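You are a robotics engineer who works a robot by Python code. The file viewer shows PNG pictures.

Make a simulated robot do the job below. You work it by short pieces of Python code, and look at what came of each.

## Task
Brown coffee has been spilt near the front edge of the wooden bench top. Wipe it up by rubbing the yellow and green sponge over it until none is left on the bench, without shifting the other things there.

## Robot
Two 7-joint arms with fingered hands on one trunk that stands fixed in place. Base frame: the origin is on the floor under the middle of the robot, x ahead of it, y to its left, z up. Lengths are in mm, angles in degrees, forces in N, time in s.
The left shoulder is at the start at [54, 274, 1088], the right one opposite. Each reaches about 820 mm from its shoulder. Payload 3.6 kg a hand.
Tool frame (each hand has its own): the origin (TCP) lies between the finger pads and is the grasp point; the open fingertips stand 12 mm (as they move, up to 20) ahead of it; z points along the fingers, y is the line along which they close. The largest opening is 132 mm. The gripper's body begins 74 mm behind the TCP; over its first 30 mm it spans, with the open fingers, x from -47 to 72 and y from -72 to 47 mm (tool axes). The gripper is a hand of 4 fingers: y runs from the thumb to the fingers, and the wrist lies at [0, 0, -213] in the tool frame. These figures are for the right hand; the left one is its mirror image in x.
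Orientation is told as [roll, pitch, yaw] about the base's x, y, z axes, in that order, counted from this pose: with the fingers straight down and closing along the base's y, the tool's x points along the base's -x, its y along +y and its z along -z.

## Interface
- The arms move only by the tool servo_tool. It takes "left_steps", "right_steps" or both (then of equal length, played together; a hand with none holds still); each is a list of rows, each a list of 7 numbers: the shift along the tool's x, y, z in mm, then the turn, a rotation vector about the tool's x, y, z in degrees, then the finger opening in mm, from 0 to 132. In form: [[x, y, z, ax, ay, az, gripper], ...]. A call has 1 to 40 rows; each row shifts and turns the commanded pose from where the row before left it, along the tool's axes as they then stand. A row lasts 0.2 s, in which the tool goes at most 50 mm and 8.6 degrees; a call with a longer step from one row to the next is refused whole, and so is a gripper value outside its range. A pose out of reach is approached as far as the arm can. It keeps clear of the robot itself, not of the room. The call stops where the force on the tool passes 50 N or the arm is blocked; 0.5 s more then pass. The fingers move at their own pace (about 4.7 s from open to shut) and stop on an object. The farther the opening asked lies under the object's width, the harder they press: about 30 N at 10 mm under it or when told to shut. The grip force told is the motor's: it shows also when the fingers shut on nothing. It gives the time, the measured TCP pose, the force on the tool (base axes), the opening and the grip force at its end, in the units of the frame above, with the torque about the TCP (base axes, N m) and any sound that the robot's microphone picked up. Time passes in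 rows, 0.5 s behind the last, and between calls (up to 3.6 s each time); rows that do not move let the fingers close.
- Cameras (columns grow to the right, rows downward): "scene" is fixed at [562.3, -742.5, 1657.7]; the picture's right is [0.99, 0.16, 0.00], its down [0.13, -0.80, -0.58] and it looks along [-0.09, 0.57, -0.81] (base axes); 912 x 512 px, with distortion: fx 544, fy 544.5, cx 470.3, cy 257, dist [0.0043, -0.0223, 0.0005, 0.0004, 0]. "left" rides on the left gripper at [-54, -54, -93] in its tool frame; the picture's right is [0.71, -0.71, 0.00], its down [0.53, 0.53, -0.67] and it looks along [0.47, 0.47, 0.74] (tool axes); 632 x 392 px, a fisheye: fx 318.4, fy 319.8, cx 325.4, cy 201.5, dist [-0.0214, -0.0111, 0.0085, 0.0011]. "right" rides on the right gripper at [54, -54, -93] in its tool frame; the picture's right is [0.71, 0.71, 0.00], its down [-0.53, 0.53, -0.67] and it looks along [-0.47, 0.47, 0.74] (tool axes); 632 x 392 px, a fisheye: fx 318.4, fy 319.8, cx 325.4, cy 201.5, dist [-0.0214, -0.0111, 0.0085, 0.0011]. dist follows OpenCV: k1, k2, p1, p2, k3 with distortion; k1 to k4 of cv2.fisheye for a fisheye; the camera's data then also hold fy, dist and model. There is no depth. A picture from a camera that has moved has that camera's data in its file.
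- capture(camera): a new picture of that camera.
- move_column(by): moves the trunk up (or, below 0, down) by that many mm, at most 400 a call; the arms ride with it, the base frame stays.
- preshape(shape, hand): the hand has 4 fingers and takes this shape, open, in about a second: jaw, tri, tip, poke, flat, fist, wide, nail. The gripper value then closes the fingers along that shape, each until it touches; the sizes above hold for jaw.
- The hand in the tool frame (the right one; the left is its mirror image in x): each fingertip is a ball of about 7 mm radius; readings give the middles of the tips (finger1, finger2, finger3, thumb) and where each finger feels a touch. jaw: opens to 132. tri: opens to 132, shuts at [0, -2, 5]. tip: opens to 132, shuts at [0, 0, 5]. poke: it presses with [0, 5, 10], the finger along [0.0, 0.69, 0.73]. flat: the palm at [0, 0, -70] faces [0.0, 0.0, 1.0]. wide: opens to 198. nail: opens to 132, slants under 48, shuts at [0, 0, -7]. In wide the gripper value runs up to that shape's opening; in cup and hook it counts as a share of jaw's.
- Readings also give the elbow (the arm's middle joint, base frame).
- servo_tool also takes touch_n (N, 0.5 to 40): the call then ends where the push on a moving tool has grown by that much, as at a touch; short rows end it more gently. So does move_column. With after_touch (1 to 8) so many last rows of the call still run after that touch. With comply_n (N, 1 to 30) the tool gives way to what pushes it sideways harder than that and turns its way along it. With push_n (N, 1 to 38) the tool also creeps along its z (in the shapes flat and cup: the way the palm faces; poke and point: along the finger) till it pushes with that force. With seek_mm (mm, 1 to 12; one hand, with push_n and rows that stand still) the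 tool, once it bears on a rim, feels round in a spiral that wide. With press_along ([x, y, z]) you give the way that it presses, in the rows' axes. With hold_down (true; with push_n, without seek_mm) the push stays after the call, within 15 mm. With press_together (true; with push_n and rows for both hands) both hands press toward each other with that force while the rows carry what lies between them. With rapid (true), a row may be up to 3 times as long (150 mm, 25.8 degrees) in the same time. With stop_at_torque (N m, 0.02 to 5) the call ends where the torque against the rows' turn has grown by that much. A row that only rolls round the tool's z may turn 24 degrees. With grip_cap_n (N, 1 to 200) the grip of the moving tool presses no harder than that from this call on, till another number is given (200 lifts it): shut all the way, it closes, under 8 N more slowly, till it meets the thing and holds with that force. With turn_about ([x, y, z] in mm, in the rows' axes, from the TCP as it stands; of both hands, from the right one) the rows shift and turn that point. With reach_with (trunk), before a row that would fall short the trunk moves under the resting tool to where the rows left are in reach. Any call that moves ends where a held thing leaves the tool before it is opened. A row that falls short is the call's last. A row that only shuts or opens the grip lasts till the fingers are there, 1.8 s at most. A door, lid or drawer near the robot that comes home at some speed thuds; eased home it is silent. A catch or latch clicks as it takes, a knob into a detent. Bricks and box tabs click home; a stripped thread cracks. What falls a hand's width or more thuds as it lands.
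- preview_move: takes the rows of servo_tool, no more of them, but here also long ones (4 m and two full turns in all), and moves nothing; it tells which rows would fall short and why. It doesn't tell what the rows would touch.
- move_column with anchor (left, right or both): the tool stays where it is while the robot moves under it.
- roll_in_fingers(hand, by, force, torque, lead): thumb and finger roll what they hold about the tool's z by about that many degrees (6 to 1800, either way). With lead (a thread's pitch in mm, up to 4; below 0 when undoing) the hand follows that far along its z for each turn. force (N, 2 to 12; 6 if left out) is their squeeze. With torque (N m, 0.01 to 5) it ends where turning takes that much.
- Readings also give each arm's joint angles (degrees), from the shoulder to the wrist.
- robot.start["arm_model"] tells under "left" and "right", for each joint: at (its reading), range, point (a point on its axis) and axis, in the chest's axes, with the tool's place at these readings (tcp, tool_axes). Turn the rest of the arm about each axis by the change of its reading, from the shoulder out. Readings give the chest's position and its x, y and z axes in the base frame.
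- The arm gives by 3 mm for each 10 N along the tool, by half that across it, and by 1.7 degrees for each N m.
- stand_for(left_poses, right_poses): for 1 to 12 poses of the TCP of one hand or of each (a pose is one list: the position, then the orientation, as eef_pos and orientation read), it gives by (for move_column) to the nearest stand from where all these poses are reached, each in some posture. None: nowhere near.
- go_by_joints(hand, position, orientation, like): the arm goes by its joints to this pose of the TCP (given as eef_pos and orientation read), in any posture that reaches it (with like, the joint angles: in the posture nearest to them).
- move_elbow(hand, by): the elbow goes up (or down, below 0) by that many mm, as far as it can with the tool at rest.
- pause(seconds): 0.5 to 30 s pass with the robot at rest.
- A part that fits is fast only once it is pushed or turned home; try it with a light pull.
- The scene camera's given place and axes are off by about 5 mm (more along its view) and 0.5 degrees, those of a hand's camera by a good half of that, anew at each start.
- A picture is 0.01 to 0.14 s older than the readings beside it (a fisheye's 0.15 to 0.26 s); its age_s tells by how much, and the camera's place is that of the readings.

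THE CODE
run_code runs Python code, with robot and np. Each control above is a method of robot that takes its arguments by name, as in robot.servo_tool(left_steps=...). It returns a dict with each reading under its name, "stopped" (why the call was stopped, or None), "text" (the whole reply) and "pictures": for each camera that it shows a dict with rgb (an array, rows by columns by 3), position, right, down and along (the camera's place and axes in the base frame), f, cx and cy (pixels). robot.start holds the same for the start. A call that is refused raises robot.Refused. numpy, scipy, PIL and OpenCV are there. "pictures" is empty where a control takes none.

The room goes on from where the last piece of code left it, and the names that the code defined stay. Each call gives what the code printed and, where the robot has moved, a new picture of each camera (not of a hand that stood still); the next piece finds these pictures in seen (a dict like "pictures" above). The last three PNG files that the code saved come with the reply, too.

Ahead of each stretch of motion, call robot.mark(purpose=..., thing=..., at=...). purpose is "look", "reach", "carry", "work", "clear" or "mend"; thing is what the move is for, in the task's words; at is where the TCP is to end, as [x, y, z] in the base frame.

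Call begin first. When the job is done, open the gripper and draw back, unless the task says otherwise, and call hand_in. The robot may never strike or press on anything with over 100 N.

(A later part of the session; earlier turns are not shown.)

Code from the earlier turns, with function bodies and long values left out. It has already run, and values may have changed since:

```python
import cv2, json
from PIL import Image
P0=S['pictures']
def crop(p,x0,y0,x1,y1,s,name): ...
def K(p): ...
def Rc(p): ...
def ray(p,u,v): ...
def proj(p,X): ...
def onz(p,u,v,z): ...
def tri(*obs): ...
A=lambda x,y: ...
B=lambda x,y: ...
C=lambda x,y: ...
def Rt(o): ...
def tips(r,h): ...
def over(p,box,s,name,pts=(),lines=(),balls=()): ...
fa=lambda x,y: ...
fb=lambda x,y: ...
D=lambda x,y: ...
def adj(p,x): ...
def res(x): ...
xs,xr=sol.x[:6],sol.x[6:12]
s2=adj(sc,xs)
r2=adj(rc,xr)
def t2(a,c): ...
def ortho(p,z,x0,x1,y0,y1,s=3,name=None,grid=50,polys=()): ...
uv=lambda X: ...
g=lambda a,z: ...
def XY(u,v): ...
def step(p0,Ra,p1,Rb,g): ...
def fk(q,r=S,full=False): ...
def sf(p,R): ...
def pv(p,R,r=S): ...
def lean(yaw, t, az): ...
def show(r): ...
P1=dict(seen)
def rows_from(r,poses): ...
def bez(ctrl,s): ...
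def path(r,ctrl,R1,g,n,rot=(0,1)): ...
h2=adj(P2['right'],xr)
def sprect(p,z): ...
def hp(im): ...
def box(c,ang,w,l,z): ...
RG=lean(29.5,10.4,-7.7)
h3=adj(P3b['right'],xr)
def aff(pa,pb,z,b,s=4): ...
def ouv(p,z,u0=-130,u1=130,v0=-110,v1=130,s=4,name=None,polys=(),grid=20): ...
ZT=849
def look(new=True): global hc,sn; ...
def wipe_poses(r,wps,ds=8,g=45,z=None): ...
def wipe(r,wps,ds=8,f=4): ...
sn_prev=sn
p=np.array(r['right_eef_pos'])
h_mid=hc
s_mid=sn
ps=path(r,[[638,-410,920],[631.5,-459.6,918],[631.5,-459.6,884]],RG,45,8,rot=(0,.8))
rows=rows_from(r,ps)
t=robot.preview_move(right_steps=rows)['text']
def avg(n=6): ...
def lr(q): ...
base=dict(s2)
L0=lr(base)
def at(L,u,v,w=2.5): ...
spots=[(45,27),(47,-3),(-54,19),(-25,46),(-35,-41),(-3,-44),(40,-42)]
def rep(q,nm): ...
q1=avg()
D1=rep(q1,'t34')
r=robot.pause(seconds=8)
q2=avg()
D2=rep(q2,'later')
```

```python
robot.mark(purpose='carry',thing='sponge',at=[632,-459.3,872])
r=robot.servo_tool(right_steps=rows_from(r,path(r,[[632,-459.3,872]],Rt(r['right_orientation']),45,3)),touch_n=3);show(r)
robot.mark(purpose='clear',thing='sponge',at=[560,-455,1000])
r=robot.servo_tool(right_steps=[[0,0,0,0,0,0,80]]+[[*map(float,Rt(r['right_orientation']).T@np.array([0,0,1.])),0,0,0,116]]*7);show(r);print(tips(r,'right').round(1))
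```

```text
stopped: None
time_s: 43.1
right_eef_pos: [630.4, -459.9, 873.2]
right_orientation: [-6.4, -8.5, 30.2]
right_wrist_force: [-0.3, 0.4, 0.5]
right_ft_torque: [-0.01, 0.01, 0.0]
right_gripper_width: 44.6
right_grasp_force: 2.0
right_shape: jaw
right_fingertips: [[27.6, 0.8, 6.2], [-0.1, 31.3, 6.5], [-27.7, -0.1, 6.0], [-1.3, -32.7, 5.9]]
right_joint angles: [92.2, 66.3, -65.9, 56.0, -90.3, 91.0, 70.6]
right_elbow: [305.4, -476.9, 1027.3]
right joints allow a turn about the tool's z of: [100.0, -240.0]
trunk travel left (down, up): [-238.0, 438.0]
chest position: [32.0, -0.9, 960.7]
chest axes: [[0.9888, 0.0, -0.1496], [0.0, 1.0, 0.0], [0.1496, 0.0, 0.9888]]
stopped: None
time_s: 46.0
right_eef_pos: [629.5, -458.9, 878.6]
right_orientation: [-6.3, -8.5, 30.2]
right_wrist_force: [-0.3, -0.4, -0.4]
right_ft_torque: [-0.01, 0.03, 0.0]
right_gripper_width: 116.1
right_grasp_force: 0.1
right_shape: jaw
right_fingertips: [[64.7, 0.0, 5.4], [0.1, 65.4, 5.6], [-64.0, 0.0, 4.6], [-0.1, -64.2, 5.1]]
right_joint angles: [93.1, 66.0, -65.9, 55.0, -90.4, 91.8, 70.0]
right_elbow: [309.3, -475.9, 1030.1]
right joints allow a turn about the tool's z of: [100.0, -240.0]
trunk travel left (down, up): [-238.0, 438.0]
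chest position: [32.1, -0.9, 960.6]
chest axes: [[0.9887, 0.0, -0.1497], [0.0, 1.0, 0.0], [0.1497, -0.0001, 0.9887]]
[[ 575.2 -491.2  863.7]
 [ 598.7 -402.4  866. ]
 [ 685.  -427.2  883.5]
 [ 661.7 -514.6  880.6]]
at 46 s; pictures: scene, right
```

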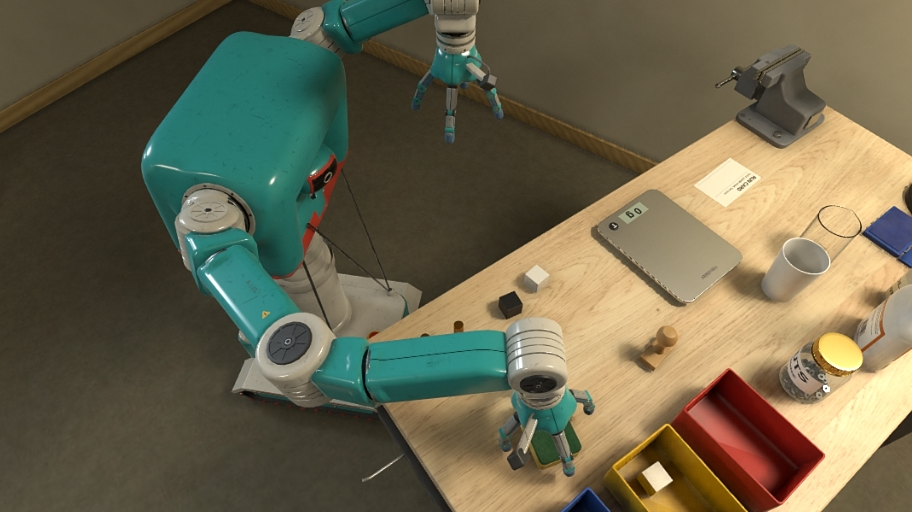

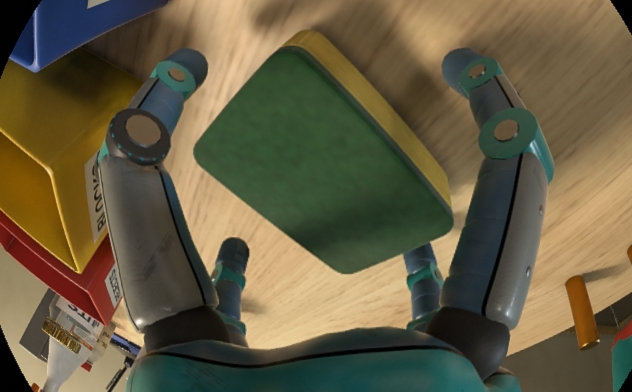

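```python
E=[480,-470,1020]
robot.mark(purpose='clear',thing='sponge',at=E)
rows=rows_from(r,path(r,[[629,-459,965],[610,-461,1010],E],Rt(r['right_orientation']),132,10))
t=robot.preview_move(right_steps=rows)['text'];print(t)
if t.startswith('every'):
    r=robot.servo_tool(right_steps=rows);show(r)
q=avg();q8=dict(q);q8['rgb']=q['rgb'].astype(np.uint8)
crop(q8,470,190,720,490,4,'a.png')
Image.fromarray(np.clip(np.abs(q['rgb']-base['rgb'])*3,0,255).astype(np.uint8)).save('b.png')
```

```text
every row is in reach
right fingertips at the last pose, as now bent (base frame): [[427.0, -503.0, 1005.0], [451.0, -415.0, 1008.0], [538.0, -439.0, 1025.0], [514.0, -528.0, 1022.0]]
stopped: None
time_s: 48.5
right_eef_pos: [482.4, -470.6, 1021.5]
right_orientation: [-6.4, -8.5, 30.2]
right_wrist_force: [0.1, -0.2, -0.9]
right_ft_torque: [-0.01, 0.02, 0.01]
right_gripper_width: 131.7
right_grasp_force: 0.0
right_shape: jaw
right_fingertips: [[72.8, 0.3, 5.4], [0.2, 72.8, 4.9], [-72.8, 0.8, 5.4], [-0.3, -72.8, 5.1]]
right_joint angles: [101.8, 89.4, -58.4, 84.0, -79.5, 110.0, 81.8]
right_elbow: [202.8, -536.9, 1084.5]
right joints allow a turn about the tool's z of: [90.0, -250.0]
trunk travel left (down, up): [-238.0, 438.0]
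chest position: [32.1, -0.9, 960.6]
chest axes: [[0.9887, 0.0, -0.1496], [0.0, 1.0, 0.0], [0.1496, 0.0, 0.9887]]
at 48 s; pictures: scene, right, a.png, b.png
```

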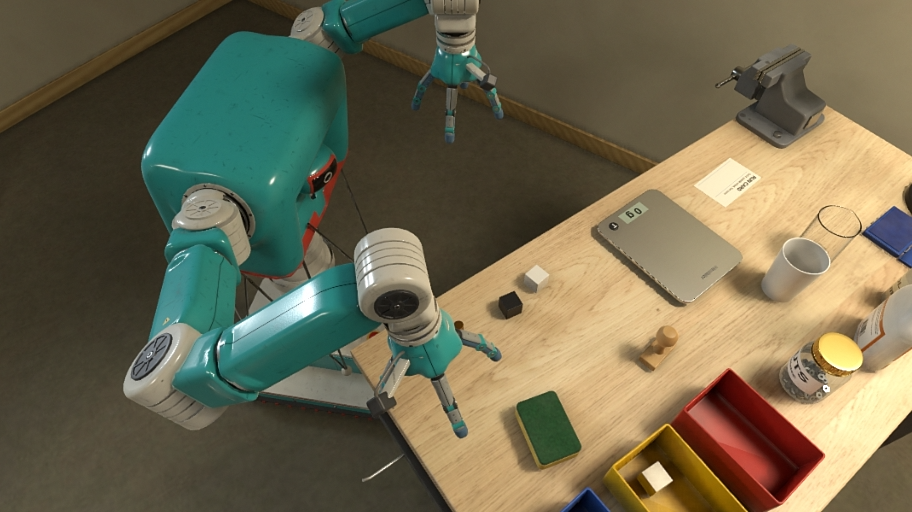

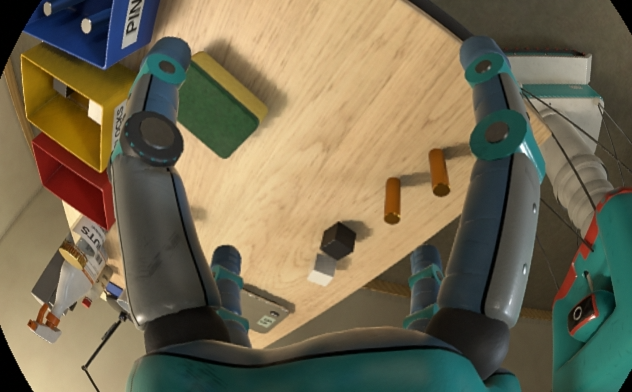

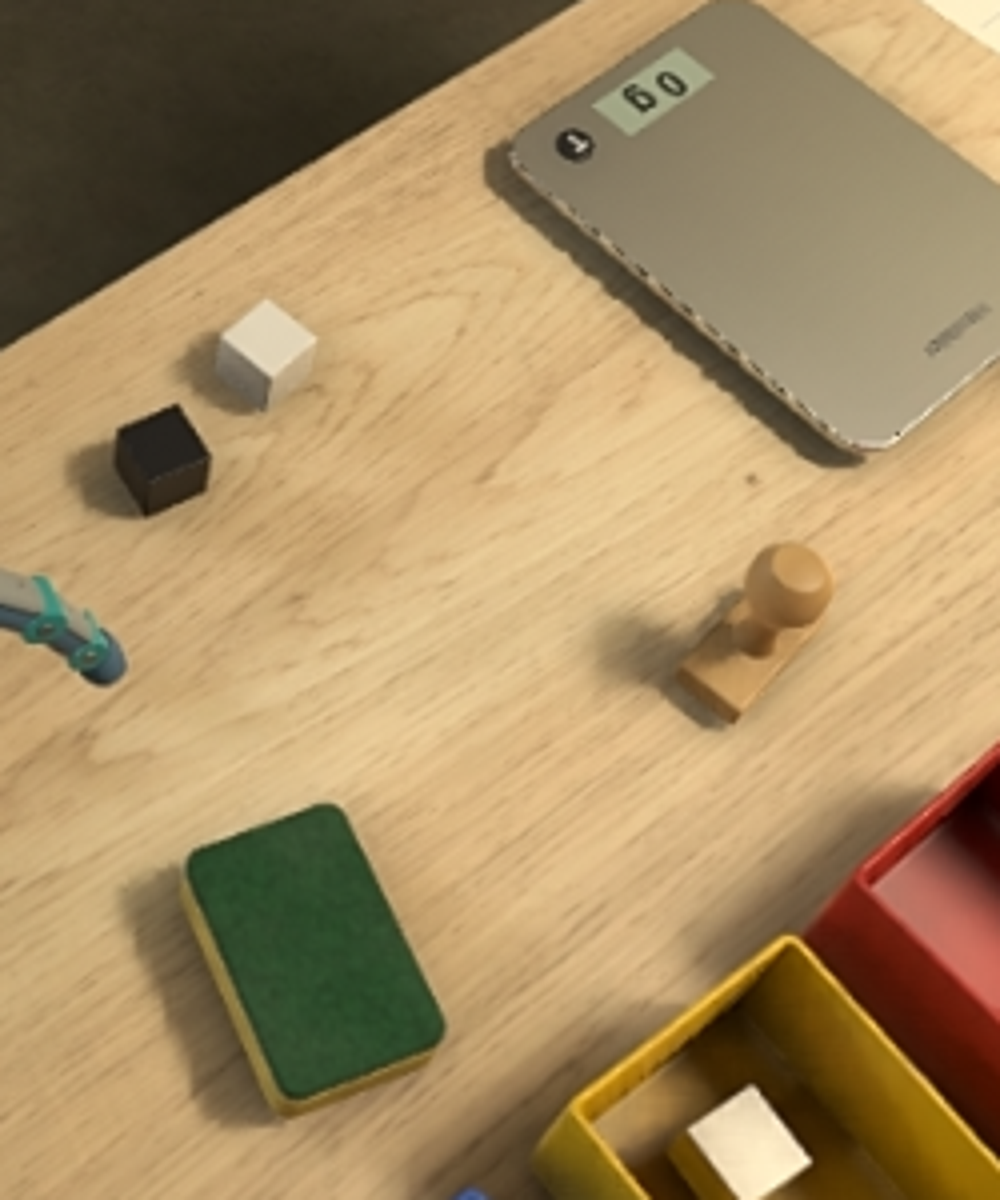

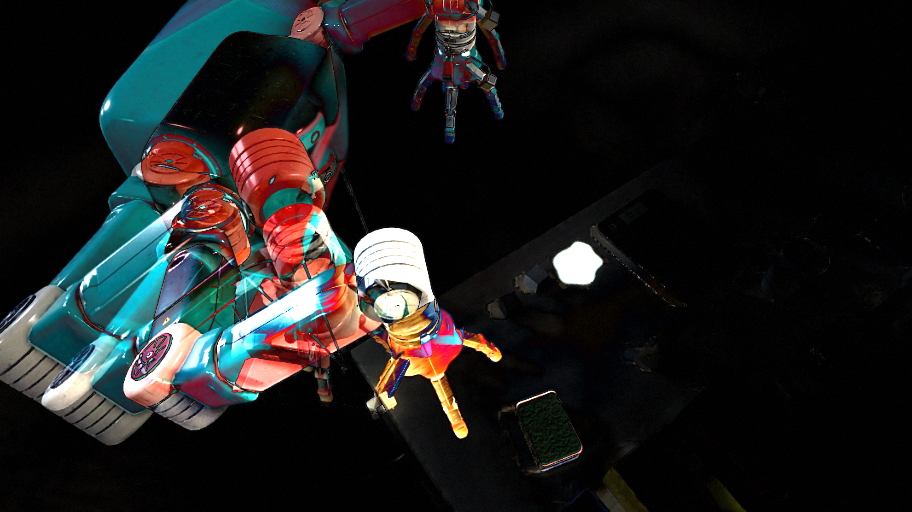

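Request:
hand_in()

```text
Handed in.
```

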